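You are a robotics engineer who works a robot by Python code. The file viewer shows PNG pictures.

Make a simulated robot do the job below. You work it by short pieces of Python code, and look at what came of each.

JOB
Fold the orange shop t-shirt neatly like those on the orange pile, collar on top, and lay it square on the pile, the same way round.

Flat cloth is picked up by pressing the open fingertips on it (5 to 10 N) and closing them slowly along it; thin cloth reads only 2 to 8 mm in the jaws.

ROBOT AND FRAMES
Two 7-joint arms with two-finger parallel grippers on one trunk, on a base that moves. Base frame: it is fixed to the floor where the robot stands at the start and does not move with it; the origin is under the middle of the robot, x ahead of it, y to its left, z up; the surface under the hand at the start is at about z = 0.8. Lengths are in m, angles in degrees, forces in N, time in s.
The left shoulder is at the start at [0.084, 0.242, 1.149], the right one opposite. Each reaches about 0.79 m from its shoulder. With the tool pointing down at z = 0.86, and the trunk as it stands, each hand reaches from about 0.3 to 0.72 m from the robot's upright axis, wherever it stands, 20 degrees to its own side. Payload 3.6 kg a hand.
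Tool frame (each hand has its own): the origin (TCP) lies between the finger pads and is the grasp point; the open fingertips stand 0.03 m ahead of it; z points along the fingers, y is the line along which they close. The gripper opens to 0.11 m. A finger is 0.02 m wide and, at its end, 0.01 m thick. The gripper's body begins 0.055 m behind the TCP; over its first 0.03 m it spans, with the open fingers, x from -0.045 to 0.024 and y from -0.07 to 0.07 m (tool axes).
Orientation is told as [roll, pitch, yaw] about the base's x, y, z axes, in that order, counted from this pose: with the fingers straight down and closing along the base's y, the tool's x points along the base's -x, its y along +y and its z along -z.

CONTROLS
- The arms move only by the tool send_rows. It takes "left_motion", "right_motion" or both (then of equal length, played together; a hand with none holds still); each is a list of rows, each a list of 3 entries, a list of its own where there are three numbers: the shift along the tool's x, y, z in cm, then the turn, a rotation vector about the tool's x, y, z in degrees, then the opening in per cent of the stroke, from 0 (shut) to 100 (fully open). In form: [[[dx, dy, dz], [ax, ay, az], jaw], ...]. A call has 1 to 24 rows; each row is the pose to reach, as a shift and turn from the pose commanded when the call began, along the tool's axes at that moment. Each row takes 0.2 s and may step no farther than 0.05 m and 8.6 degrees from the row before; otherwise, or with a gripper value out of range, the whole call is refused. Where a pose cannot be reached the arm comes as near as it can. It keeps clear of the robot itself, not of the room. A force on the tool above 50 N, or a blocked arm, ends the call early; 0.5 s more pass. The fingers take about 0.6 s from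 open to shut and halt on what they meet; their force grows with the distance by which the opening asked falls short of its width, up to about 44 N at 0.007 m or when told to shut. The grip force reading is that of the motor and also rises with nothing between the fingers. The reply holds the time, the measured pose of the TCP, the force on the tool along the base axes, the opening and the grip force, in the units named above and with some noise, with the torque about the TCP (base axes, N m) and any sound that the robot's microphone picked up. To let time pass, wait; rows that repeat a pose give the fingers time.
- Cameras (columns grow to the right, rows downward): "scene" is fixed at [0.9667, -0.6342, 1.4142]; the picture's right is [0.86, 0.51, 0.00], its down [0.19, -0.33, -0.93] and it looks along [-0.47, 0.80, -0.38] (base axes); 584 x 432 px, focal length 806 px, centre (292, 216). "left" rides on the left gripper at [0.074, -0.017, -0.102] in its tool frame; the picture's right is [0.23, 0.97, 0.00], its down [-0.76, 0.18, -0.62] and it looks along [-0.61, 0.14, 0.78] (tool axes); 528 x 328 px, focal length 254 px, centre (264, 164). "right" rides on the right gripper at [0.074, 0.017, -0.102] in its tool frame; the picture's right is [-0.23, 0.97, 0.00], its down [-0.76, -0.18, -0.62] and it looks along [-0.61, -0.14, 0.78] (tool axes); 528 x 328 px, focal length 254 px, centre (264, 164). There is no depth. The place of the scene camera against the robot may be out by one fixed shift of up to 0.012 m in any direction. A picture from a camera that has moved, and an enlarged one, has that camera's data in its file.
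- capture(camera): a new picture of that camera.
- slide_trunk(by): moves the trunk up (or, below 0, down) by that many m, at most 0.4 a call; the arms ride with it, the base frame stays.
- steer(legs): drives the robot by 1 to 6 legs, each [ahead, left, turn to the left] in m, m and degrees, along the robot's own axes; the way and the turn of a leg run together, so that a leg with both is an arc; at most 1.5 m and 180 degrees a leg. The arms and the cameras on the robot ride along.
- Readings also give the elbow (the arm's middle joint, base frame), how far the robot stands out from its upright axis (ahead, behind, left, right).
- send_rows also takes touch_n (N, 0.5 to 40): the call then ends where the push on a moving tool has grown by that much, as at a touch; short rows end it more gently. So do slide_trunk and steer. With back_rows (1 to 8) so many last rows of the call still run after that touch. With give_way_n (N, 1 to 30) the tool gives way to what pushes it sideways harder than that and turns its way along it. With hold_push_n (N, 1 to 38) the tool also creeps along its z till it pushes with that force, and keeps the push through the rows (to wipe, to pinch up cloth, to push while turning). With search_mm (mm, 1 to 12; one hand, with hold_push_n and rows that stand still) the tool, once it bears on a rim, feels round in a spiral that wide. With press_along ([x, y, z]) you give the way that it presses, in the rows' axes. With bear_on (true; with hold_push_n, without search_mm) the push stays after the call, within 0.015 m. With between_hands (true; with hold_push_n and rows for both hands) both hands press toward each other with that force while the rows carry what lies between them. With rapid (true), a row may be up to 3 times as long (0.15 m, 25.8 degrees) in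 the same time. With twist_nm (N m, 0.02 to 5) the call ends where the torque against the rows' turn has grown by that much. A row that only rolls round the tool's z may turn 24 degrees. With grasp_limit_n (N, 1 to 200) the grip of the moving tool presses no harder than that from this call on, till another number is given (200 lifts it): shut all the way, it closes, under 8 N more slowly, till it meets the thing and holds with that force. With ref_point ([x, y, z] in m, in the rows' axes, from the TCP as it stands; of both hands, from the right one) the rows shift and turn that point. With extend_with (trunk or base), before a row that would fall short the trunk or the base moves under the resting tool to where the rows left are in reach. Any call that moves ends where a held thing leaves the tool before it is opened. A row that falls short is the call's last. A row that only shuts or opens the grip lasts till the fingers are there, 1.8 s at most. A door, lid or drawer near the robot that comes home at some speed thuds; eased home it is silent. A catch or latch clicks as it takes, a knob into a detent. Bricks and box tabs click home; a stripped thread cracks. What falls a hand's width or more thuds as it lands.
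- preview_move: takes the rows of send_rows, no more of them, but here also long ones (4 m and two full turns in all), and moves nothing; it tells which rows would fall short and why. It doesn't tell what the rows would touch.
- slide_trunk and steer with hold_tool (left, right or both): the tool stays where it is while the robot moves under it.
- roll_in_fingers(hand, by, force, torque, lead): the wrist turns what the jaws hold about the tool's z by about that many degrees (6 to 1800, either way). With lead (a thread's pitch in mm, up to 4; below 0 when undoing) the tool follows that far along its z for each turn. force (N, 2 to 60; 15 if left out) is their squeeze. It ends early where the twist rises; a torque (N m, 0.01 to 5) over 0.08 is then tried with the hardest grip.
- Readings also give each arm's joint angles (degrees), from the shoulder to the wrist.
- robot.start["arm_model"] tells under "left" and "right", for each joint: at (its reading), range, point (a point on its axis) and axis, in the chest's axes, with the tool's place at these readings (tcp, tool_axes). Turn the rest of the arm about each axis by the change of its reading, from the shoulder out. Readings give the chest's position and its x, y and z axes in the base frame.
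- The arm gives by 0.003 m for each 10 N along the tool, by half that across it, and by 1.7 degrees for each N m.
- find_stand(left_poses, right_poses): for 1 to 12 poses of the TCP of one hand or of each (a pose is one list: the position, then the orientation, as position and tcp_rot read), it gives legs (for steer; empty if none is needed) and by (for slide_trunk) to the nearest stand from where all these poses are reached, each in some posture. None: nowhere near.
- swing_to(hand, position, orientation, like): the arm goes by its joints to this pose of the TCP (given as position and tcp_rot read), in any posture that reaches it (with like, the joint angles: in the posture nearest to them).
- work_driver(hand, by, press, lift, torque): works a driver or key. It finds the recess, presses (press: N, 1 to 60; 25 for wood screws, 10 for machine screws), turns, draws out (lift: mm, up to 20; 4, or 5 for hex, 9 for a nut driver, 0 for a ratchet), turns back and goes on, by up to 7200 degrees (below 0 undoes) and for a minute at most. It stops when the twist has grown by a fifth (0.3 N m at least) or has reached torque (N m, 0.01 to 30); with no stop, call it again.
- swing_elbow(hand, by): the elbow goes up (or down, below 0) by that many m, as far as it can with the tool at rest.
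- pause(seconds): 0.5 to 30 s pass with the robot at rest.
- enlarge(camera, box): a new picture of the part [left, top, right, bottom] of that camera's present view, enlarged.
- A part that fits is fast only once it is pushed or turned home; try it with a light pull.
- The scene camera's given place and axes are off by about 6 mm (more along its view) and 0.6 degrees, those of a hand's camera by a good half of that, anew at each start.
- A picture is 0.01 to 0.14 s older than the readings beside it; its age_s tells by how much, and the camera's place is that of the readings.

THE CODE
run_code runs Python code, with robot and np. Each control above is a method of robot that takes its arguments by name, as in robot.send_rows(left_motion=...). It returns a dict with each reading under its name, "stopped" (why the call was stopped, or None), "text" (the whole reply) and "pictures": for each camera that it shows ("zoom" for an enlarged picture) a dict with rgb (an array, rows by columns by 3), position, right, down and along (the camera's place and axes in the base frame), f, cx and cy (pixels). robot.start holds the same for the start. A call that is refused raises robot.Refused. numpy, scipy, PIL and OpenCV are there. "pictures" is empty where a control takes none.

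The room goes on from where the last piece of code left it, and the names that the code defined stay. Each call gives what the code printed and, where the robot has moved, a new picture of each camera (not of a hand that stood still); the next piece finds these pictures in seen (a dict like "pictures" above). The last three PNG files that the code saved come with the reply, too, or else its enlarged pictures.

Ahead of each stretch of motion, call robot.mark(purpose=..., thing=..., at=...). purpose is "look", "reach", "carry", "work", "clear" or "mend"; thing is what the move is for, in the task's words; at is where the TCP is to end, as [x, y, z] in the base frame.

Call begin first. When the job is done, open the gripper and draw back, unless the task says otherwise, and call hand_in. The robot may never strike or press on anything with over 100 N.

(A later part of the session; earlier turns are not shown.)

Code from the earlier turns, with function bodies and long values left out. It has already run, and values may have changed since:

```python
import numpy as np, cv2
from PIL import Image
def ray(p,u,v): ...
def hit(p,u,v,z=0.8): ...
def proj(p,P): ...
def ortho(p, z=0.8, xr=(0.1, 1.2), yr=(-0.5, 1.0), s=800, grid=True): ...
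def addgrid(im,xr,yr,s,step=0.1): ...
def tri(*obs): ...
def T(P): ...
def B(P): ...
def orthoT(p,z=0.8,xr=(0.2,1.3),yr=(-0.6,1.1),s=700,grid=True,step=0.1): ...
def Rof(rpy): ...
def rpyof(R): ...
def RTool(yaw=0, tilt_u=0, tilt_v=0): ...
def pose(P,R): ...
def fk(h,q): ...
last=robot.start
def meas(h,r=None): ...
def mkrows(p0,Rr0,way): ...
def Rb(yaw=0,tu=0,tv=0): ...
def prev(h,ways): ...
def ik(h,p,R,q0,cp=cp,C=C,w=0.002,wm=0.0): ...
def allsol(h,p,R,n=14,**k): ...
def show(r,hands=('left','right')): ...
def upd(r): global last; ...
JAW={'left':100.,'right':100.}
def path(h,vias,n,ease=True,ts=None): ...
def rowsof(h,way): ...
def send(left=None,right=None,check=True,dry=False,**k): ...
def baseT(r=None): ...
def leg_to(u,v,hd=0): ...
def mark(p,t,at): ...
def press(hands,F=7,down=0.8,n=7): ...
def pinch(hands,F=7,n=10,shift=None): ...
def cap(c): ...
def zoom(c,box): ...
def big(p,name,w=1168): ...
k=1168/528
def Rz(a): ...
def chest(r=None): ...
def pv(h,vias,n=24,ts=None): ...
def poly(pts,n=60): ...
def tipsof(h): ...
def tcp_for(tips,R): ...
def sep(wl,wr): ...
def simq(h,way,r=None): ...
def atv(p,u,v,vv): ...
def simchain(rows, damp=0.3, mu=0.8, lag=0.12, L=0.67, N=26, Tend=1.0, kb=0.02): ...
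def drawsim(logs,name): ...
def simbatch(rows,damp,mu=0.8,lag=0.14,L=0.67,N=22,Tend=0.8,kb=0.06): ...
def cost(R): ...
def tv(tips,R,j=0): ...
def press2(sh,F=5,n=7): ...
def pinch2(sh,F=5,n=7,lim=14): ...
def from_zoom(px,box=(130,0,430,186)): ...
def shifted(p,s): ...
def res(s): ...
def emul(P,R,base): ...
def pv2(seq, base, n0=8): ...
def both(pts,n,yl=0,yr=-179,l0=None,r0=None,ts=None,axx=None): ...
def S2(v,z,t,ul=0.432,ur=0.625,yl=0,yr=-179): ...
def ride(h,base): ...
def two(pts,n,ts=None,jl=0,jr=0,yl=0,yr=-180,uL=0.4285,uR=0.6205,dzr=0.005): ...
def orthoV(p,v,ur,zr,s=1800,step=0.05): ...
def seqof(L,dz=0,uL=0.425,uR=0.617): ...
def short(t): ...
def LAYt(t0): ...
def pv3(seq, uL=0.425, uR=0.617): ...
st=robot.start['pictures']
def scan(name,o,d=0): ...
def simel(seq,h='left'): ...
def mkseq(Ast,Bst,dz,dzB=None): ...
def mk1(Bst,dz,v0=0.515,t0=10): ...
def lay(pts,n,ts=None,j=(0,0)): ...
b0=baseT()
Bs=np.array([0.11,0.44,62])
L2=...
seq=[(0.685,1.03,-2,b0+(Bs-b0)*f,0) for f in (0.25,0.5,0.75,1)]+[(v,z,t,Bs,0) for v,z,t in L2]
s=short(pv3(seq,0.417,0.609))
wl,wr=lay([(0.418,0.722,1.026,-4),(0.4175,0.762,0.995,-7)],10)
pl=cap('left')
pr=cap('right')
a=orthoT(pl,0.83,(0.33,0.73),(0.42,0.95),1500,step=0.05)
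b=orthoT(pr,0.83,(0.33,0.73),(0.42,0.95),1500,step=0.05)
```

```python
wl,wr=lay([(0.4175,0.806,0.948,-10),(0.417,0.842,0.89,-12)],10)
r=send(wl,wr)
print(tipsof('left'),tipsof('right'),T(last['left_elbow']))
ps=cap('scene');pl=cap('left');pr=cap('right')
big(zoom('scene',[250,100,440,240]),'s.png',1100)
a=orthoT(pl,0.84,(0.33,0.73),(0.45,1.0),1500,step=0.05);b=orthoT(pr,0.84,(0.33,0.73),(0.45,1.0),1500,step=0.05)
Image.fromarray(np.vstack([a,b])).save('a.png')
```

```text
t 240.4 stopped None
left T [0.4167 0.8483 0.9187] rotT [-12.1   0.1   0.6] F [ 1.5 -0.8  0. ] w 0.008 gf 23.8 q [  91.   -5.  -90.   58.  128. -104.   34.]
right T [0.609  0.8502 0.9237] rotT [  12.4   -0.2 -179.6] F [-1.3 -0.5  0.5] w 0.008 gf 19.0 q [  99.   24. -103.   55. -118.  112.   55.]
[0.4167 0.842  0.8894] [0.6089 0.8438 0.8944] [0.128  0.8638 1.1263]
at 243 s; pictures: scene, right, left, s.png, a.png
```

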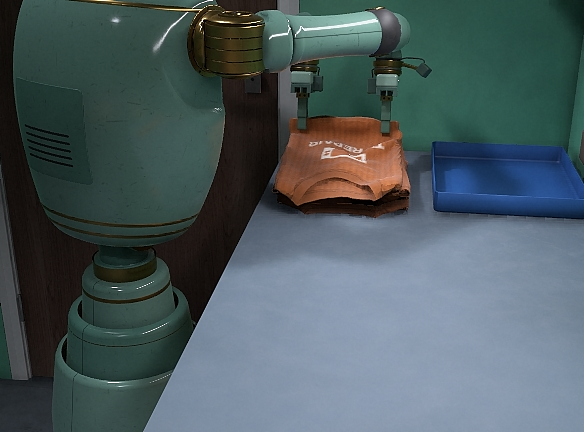

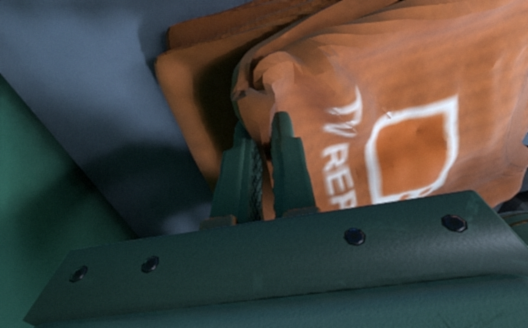

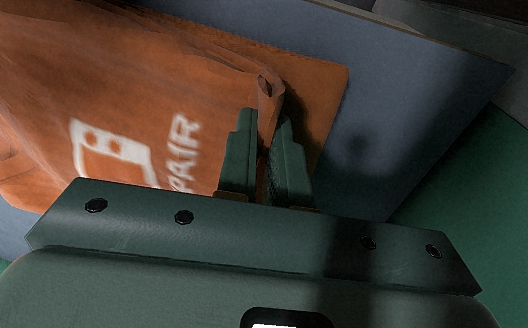

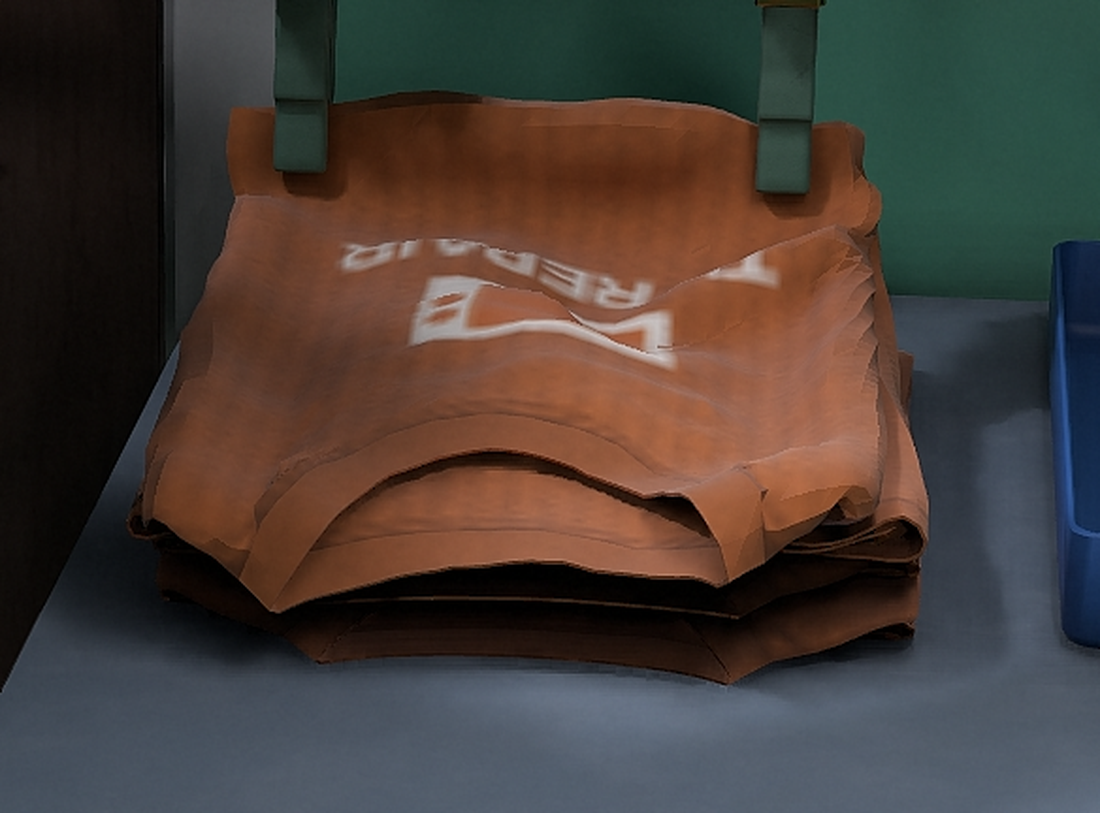

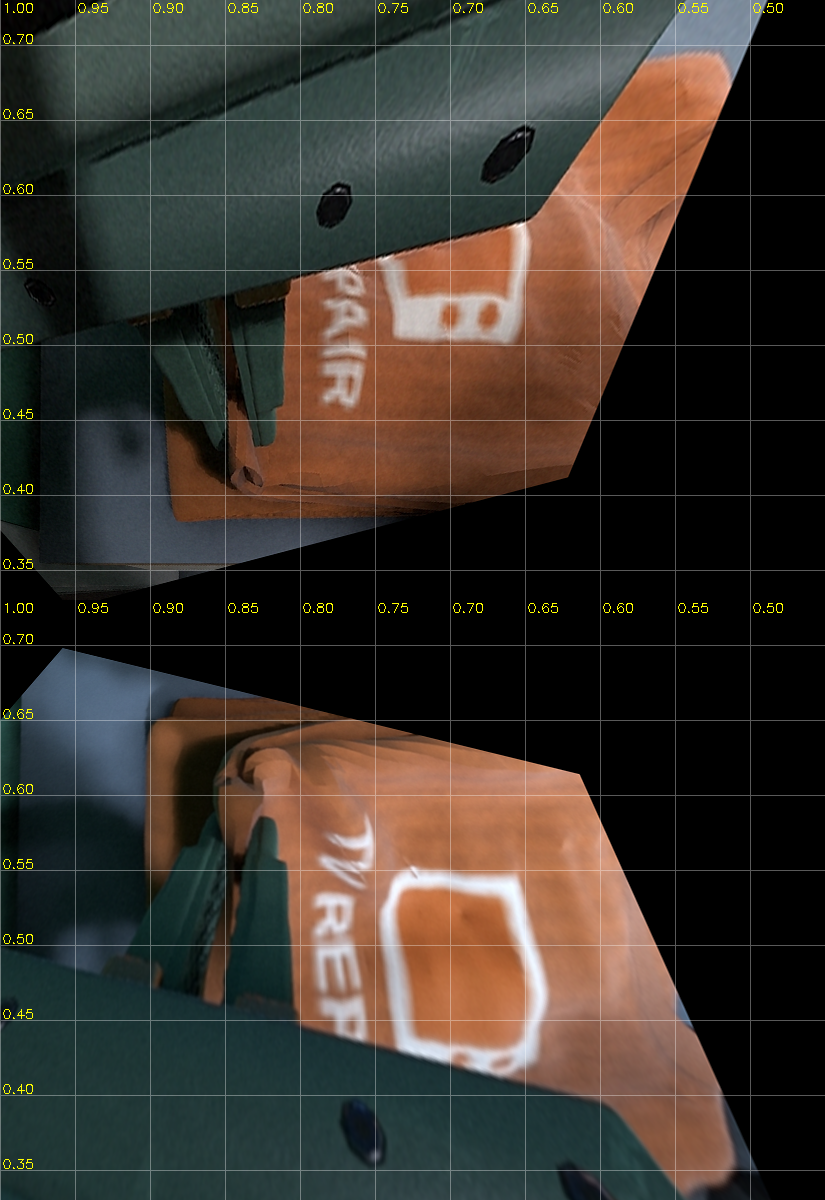

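```python
wl,wr=lay([(0.418,0.854,0.853,-13)],5)
r=send(wl,wr)
print(tipsof('left'),tipsof('right'),T(last['left_elbow']))
ps=cap('scene');pl=cap('left');pr=cap('right')
big(zoom('scene',[250,100,440,240]),'s.png',1100)
big(pl,'l.png');big(pr,'r.png')
```

```text
t 246.0 stopped None
left T [0.4181 0.8602 0.8831] rotT [-13.2  -0.1   0.6] F [ 1.2 -0.9  0.5] w 0.008 gf 24.4 q [  87.   -7.  -89.   50.  124. -102.   27.]
right T [0.6098 0.8625 0.8884] rotT [  13.     0.1 -179.4] F [-1.3 -0.1  1.1] w 0.008 gf 18.9 q [  95.   19. -103.   45. -118.  109.   53.]
[0.4182 0.8533 0.8539] [0.6099 0.8558 0.8592] [0.134 0.855 1.104]
at 249 s; pictures: scene, right, left, s.png, l.png, r.png
```

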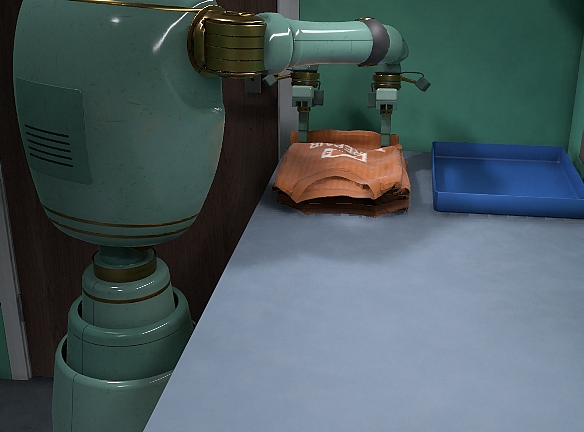

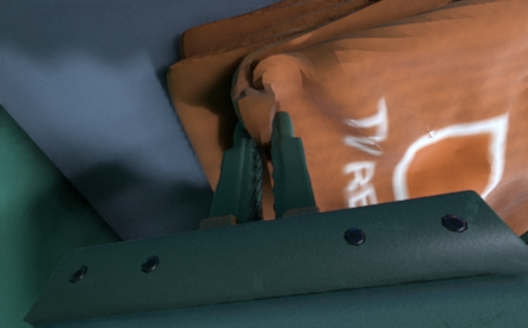

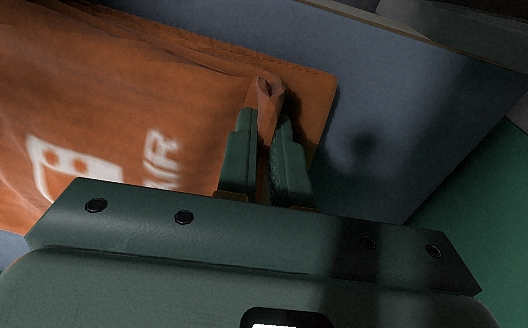

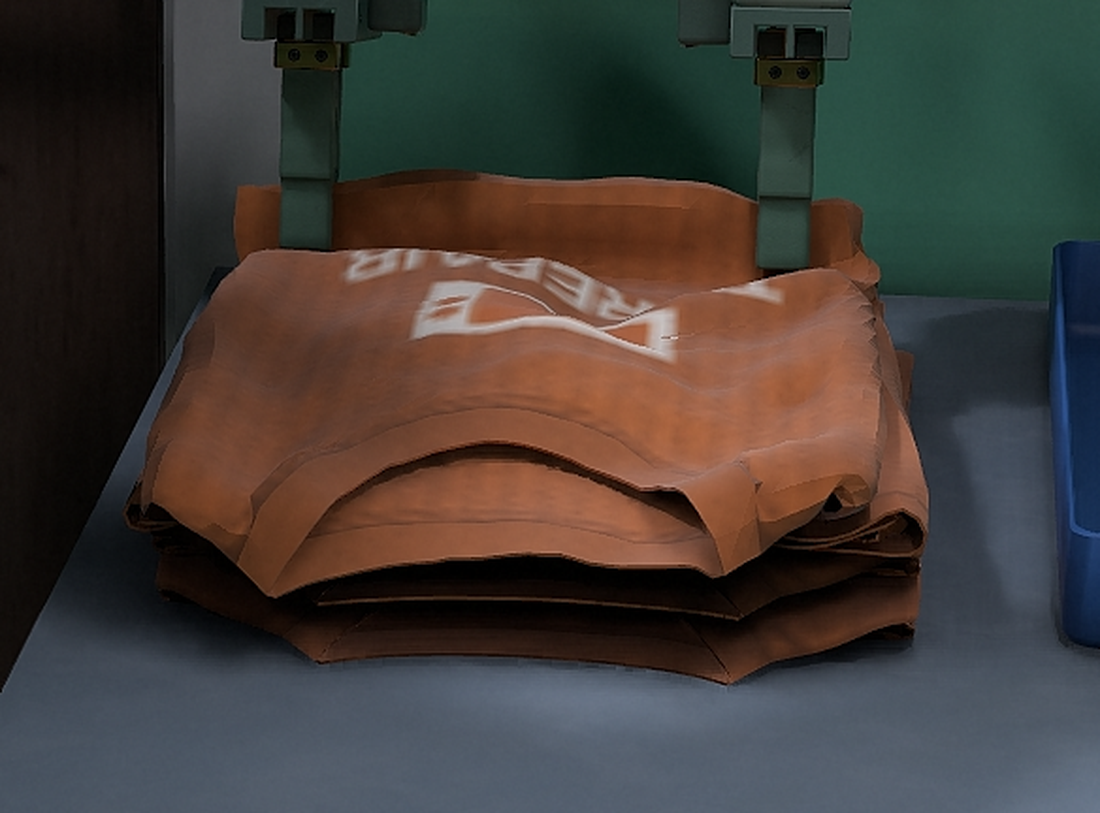

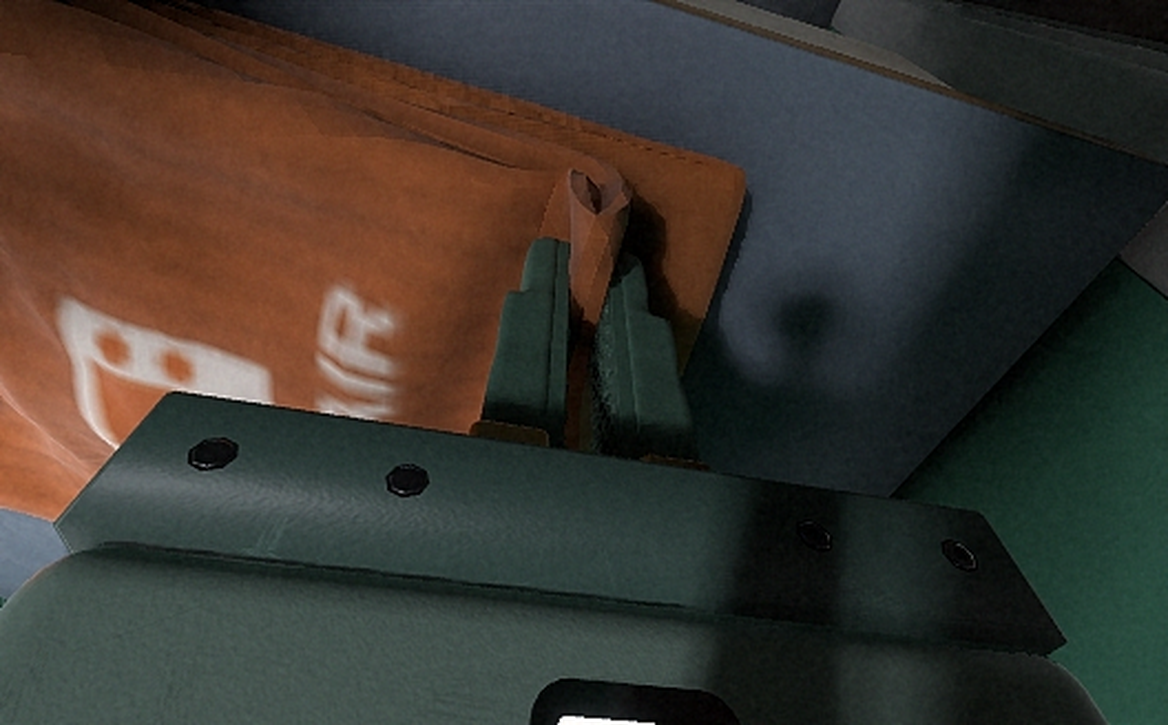

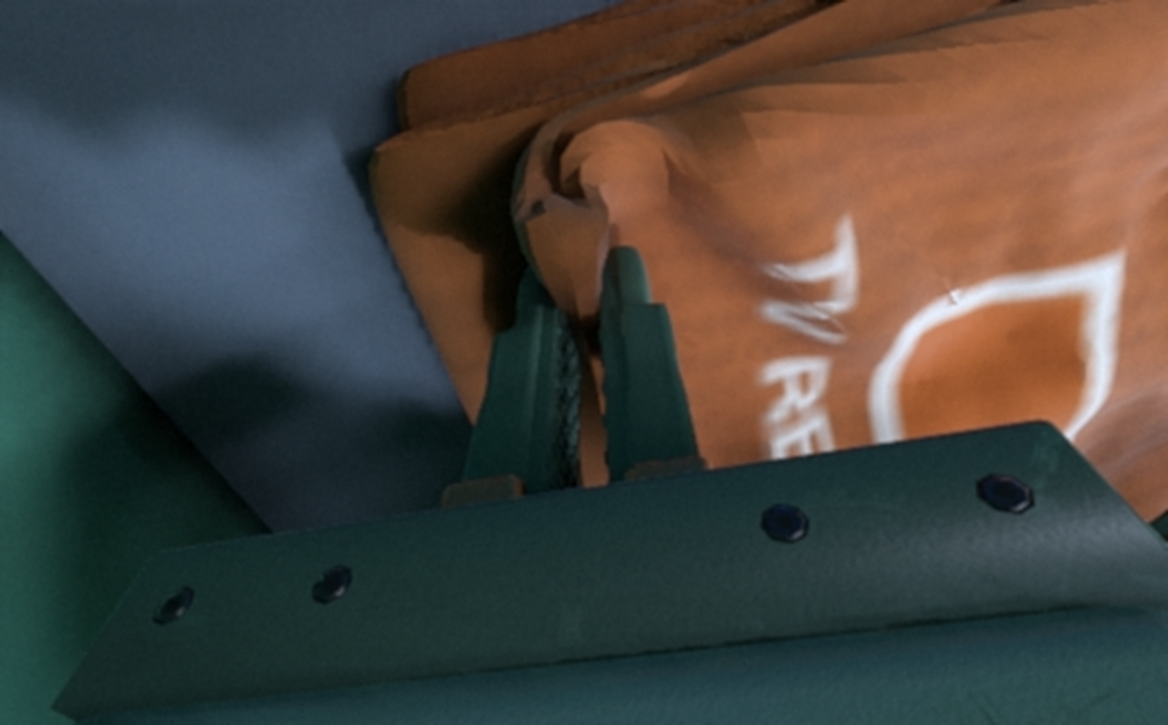

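```python
mark('clear','orange shop t-shirt',tcp_for([0.418,0.872,0.915],RTool(0,0,-3)))
def lay2(pts,n,ts=None):
    wl=path('left',[tv([u,v,z],RTool(0.7,0,t),j) for u,v,z,t,j in pts],n,ts=ts)
    wr=path('right',[tv([u+0.1918,v+0.002,z+0.005],RTool(-179.3,0,t),j) for u,v,z,t,j in pts],n,ts=ts)
    return wl,wr
wl,wr=lay2([(0.418,0.855,0.854,-12,14),(0.418,0.866,0.856,-9,34),(0.418,0.874,0.868,-6,42),(0.418,0.872,0.915,-3,42)],13,ts=[0.15,0.42,0.65,1])
print(np.round([np.r_[T(p+0.03*R[:,2]),j] for p,R,j in wl],3))
r=send(wl,wr)
print(tipsof('left'),tipsof('right'),T(last['left_elbow']))
ps=cap('scene');pl=cap('left');pr=cap('right')
big(zoom('scene',[250,100,440,240]),'s.png',1100)
big(pl,'l.png');big(pr,'r.png')
```

```text
[[ 0.418  0.854  0.854  4.85 ]
 [ 0.418  0.854  0.854 10.754]
 [ 0.418  0.856  0.854 16.871]
 [ 0.418  0.859  0.854 22.963]
 [ 0.418  0.863  0.855 29.544]
 [ 0.418  0.867  0.857 35.141]
 [ 0.418  0.871  0.861 38.424]
 [ 0.418  0.874  0.867 41.657]
 [ 0.418  0.874  0.875 42.   ]
 [ 0.418  0.874  0.885 42.   ]
 [ 0.418  0.874  0.895 42.   ]
 [ 0.418  0.873  0.906 42.   ]
 [ 0.418  0.872  0.915 42.   ]]
t 253.6 stopped None
left T [0.4186 0.8743 0.9449] rotT [-3.   0.4  1. ] F [-0.  -0.3  0. ] w 0.0455 gf 0.1 q [  96.   -5.  -91.   58.  124. -107.   37.]
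right T [0.6102 0.8759 0.9492] rotT [   3.2   -0.2 -178.9] F [ 0.6 -0.2  0.1] w 0.0462 gf 0.1 q [ 100.   26.  -98.   58. -118.  105.   59.]
[0.4184 0.8727 0.9149] [0.6101 0.8742 0.9192] [0.1303 0.8648 1.1479]
at 254 s; pictures: scene, right, left, s.png, l.png, r.png
```

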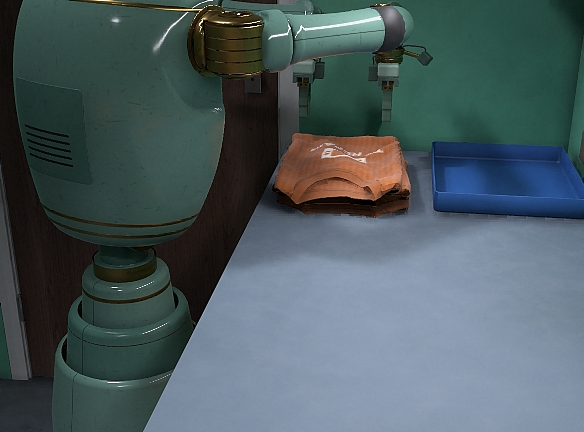

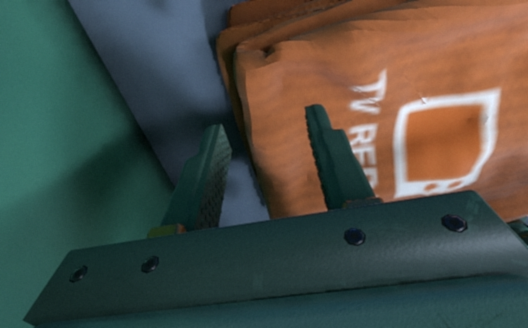

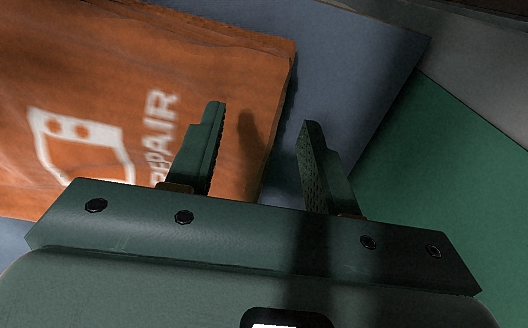

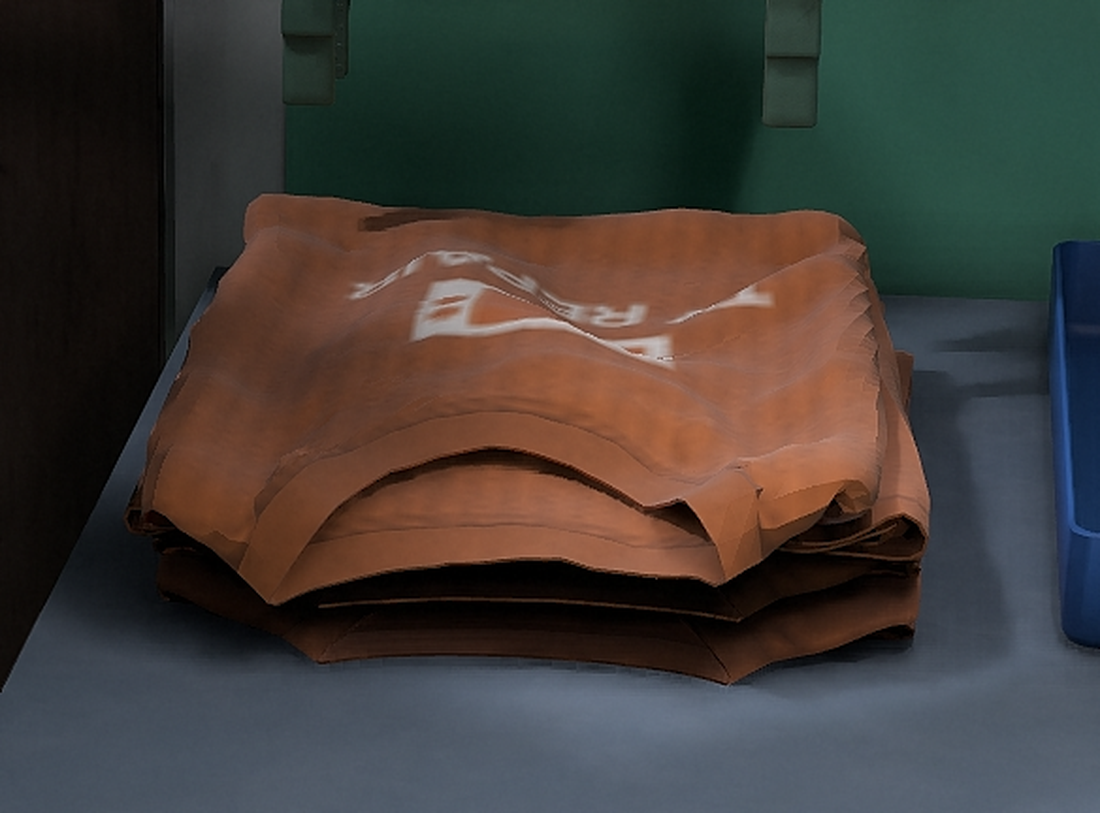

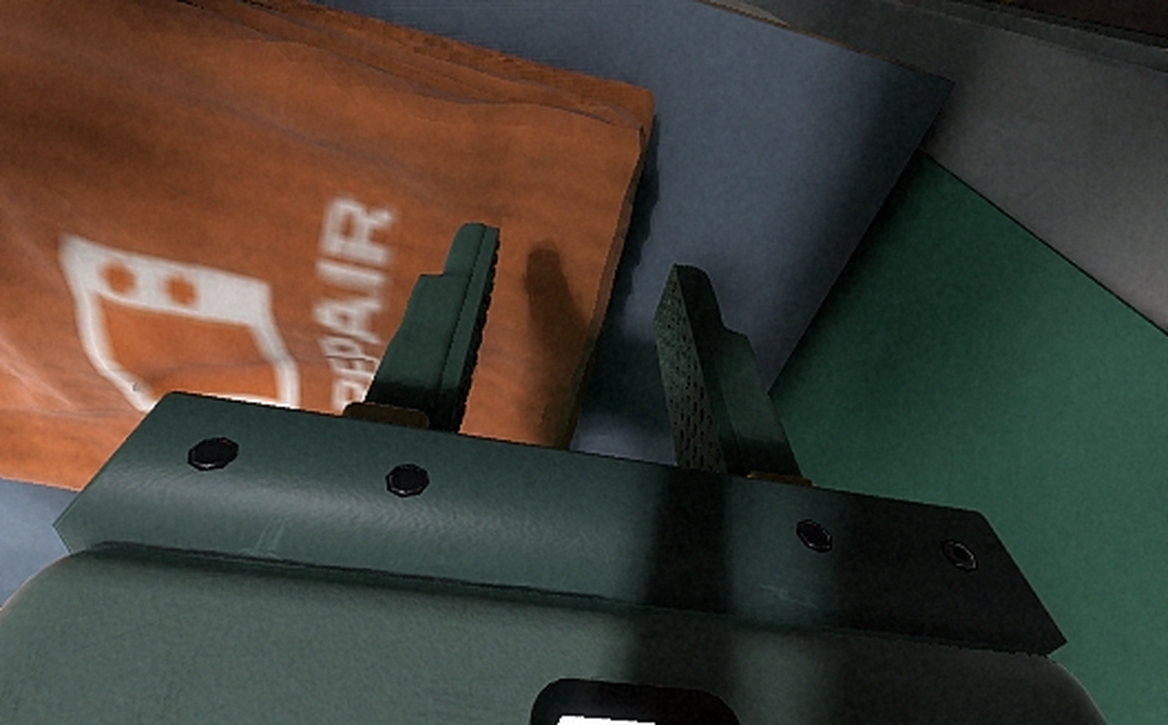

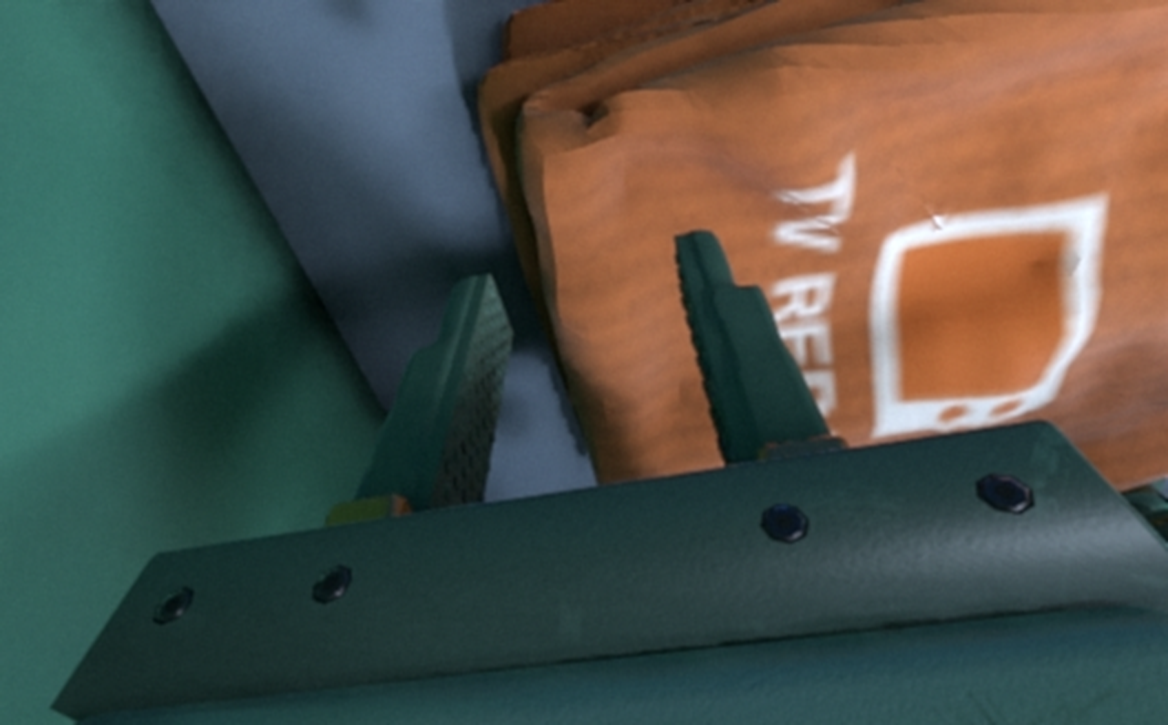

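```python
show(last);print(JAW,baseT(),tipsof('left'),tipsof('right'))
for v,z in [(0.72,1.05),(0.70,1.08),(0.68,1.10),(0.72,1.12)]:
    wl,wr=lay2([(0.418,0.85,0.97,-2,50),(0.418,v,z,0,70)],12)
    print(v,z,short(robot.preview_move(left_motion=rowsof('left',wl),right_motion=rowsof('right',wr))['text']),simq('left',wl)[-1])
```

```text
t 253.6 stopped None
left T [0.4186 0.8743 0.9449] rotT [-3.   0.4  1. ] F [-0.  -0.3  0. ] w 0.0455 gf 0.1 q [  96.   -5.  -91.   58.  124. -107.   37.]
right T [0.6102 0.8759 0.9492] rotT [   3.2   -0.2 -178.9] F [ 0.6 -0.2  0.1] w 0.0462 gf 0.1 q [ 100.   26.  -98.   58. -118.  105.   59.]
{'left': np.float64(42.0), 'right': np.float64(42.0)} [ 0.1115  0.4413 61.9   ] [0.4184 0.8727 0.9149] [0.6101 0.8742 0.9192]
0.72 1.05 OK [ 113.  -12.  -86.   78.  141. -115.   68.    0.    0.]
0.7 1.08 OK [ 118.  -14.  -84.   77.  146. -117.   70.    0.    0.]
0.68 1.1 OK [ 121.  -16.  -83.   76.  150. -118.   72.    0.    0.]
0.72 1.12 OK [ 122.  -13.  -83.   71.  153. -122.   68.    0.    0.]
at 254 s; pictures: scene
```

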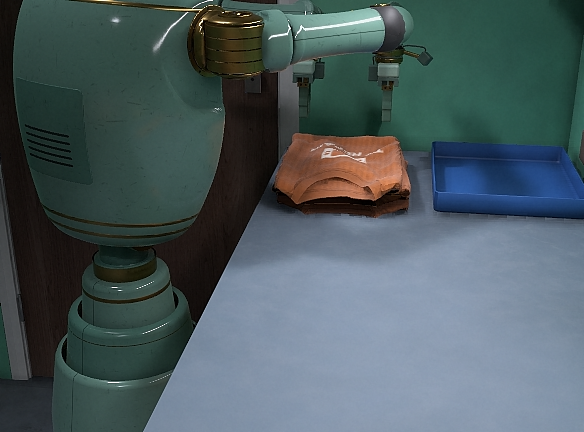

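```python
def Z(x,y): return (ps,250+x/(1100/190),100+y/(1100/190))
def Lp(x,y): return (pl,x/k,y/k)
def Rp(x,y): return (pr,x/k,y/k)
for n_,obs in dict(logo_near_front=[Lp(62,238),Z(412,342)],logo_near_back=[Lp(268,285),Rp(874,437),Z(433,282)],logo_far_front=[Rp(1107,197),Z(675,367)],
    T_letter=[Rp(852,157),Z(773,305)],R_letter=[Lp(335,198),Z(350,298)],corner_near_back=[Lp(640,130),Z(252,200)],corner_far_back=[Rp(545,155),Z(838,214)]).items():
    X,e=tri(*obs);print(n_,np.round(T(X),3),e)
```

```text
logo_near_front [0.48  0.69  0.869] [0.0003, 0.0003]
logo_near_back [0.476 0.764 0.873] [0.0009, 0.0057, 0.0055]
logo_far_front [0.573 0.689 0.867] [0.0053, 0.0053]
T_letter [0.606 0.779 0.863] [0.0045, 0.0045]
R_letter [0.445 0.783 0.855] [0.0006, 0.0006]
corner_near_back [0.392 0.882 0.863] [0.0007, 0.0007]
corner_far_back [0.63  0.88  0.869] [0.0022, 0.0022]
at 254 s; pictures: none, as the robot has not moved
```

```python
mark('clear','orange shop t-shirt',tcp_for([0.418,0.70,1.10],RTool(0,0,0)))
wl,wr=lay2([(0.418,0.85,0.975,-2,55),(0.418,0.70,1.10,0,100)],12)
r=send(wl,wr)
print(tipsof('left'),tipsof('right'),T(last['left_elbow']))
ps=cap('scene');pl=cap('left');pr=cap('right')
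big(zoom('scene',[250,100,440,240]),'s.png',1100)
a=orthoT(pl,0.85,(0.33,0.73),(0.48,0.98),1600,step=0.05);b=orthoT(pr,0.85,(0.33,0.73),(0.48,0.98),1600,step=0.05)
Image.fromarray(np.vstack([a,b])).save('a.png')
big(np.vstack([pl['rgb'],pr['rgb']]),'b.png',1056)
```

```text
t 256.4 stopped None
left T [0.4167 0.699  1.129 ] rotT [0.  0.1 0.6] F [ 0.1 -0.4  0.2] w 0.1095 gf 0.1 q [ 124.  -14.  -87.   75.  151. -114.   67.]
right T [0.6093 0.7001 1.1342] rotT [  -0.2    0.3 -179.5] F [0.2 0.1 1. ] w 0.1099 gf 0.1 q [ 128.   58.  -99.  102. -118.  128.   60.]
[0.4166 0.699  1.099 ] [0.6094 0.7002 1.1042] [0.1505 0.8111 1.292 ]
at 256 s; pictures: scene, right, left, s.png, a.png, b.png
```

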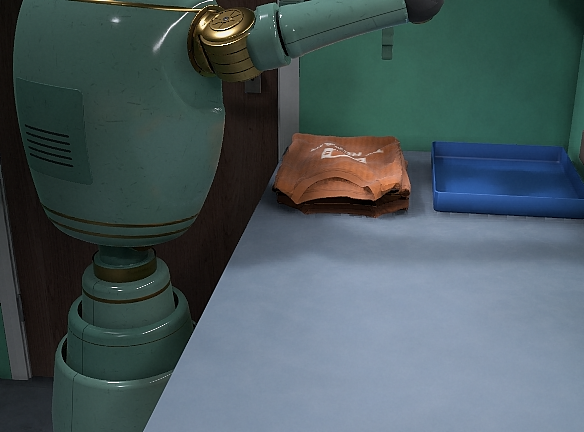

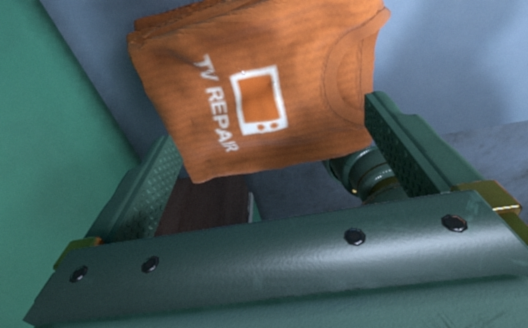

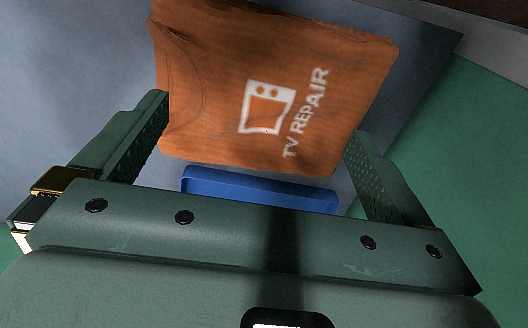

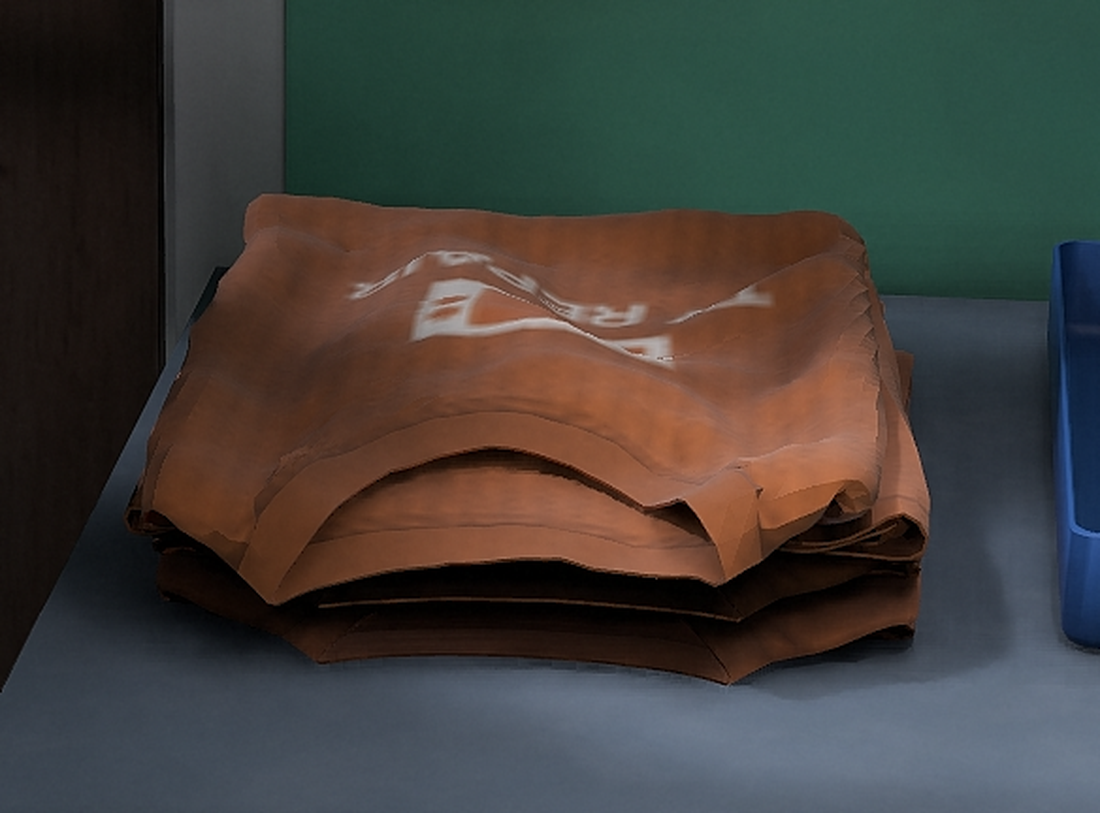

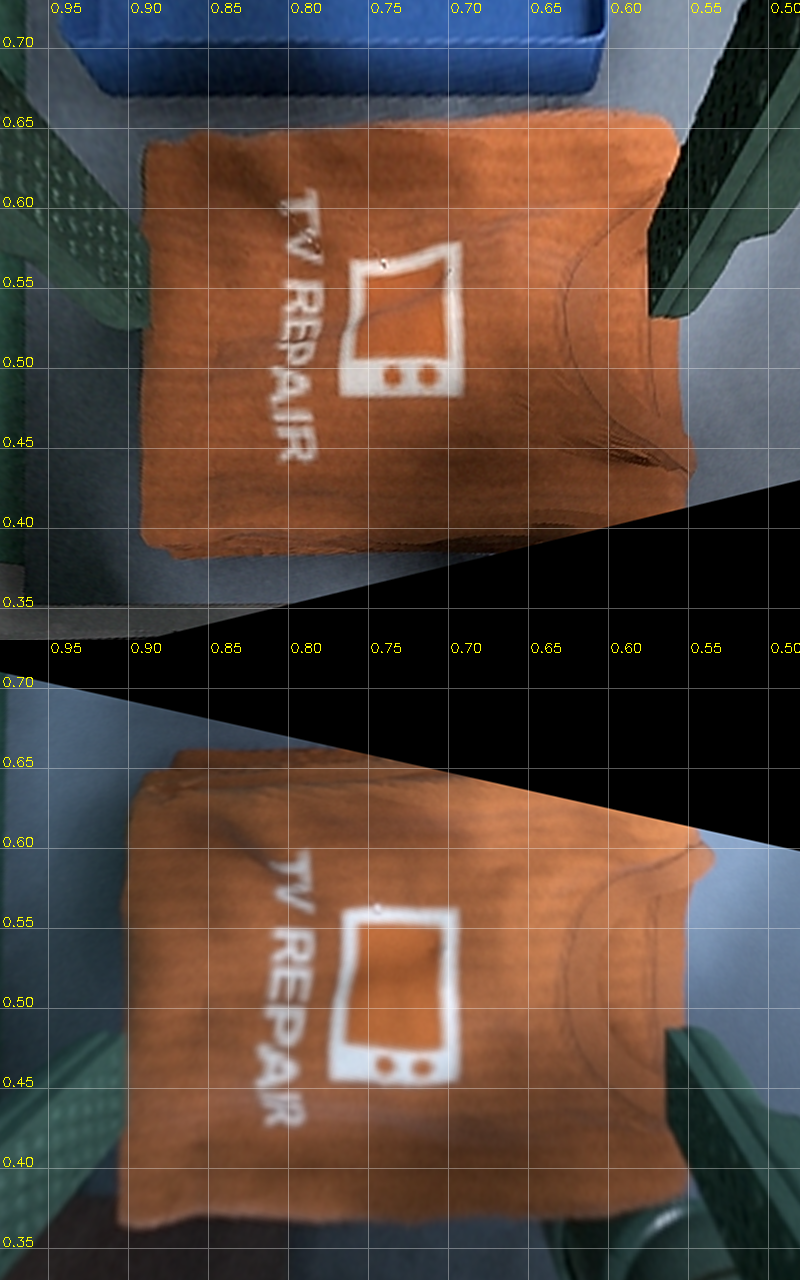

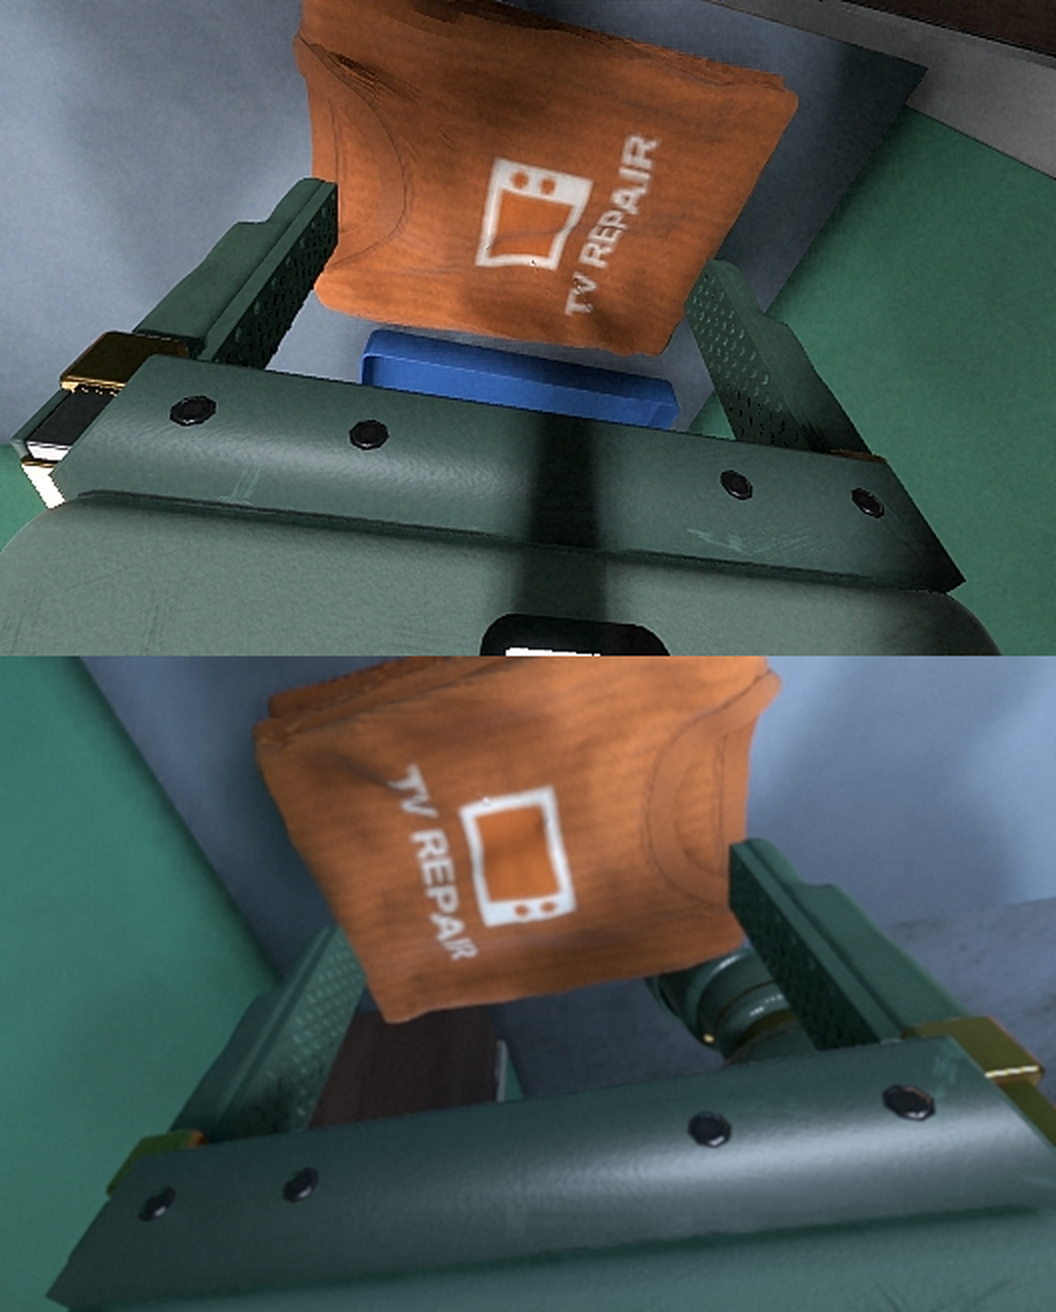

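```python
a=st['scene']['rgb'][20:240,190:584];b=cap('scene')['rgb'][20:240,190:584]
big(np.vstack([a,b]),'a.png',1180)
```

```text
at 256 s; pictures: a.png
```

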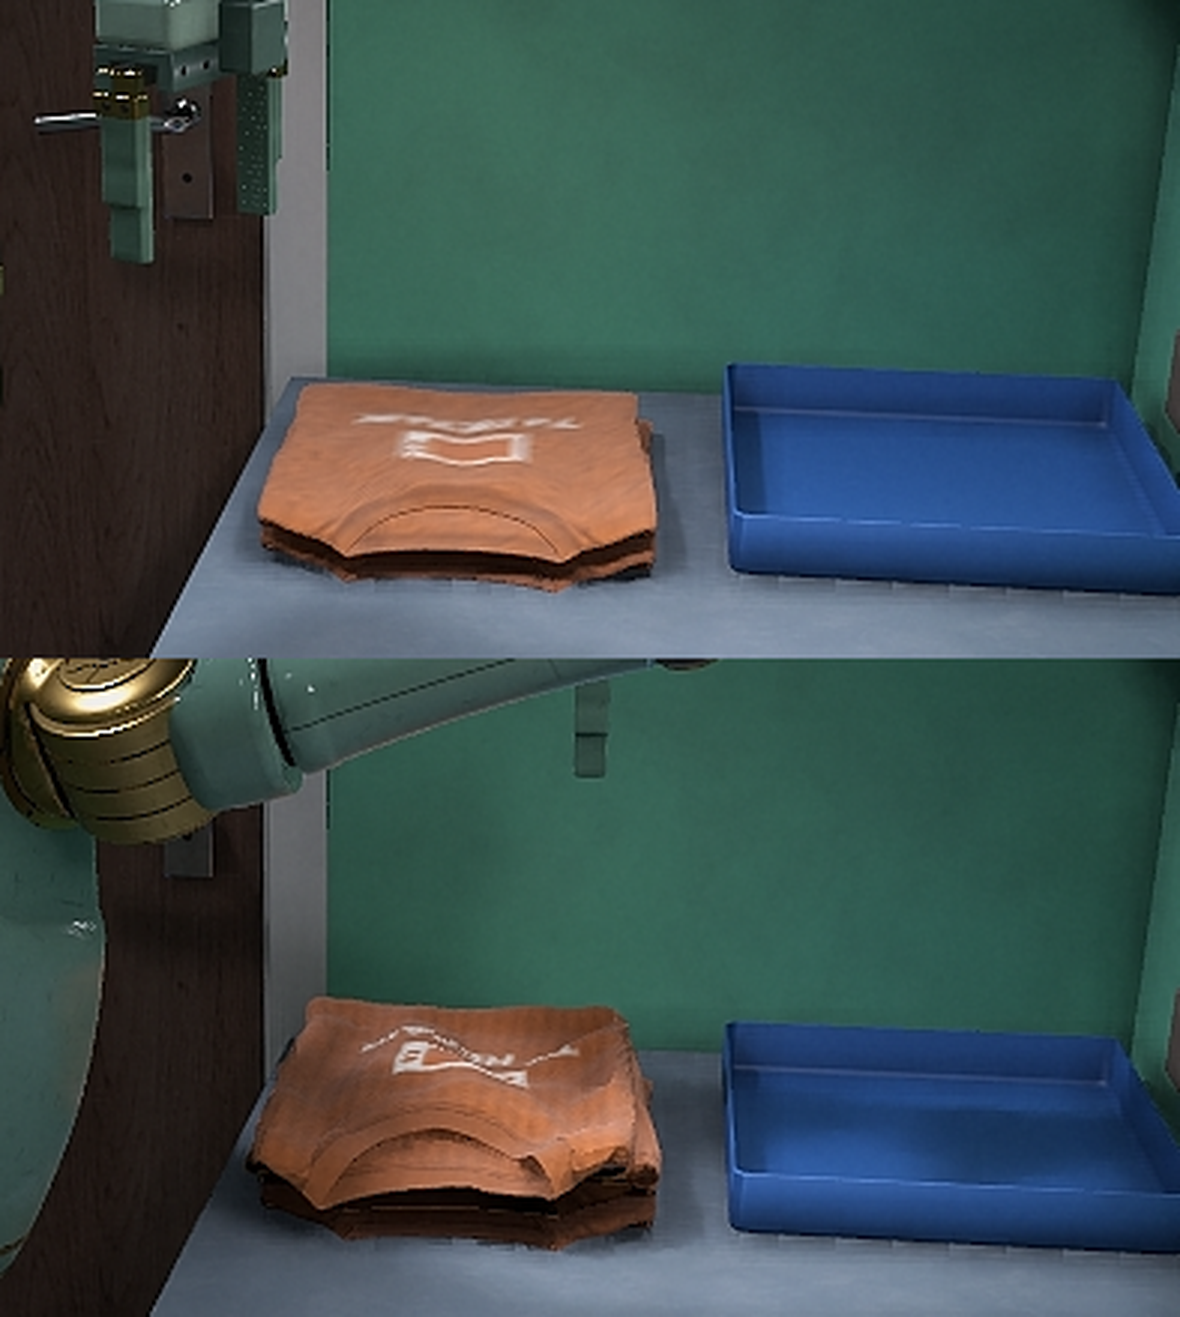

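Request:
hand_in()

```text
Handed in.
```

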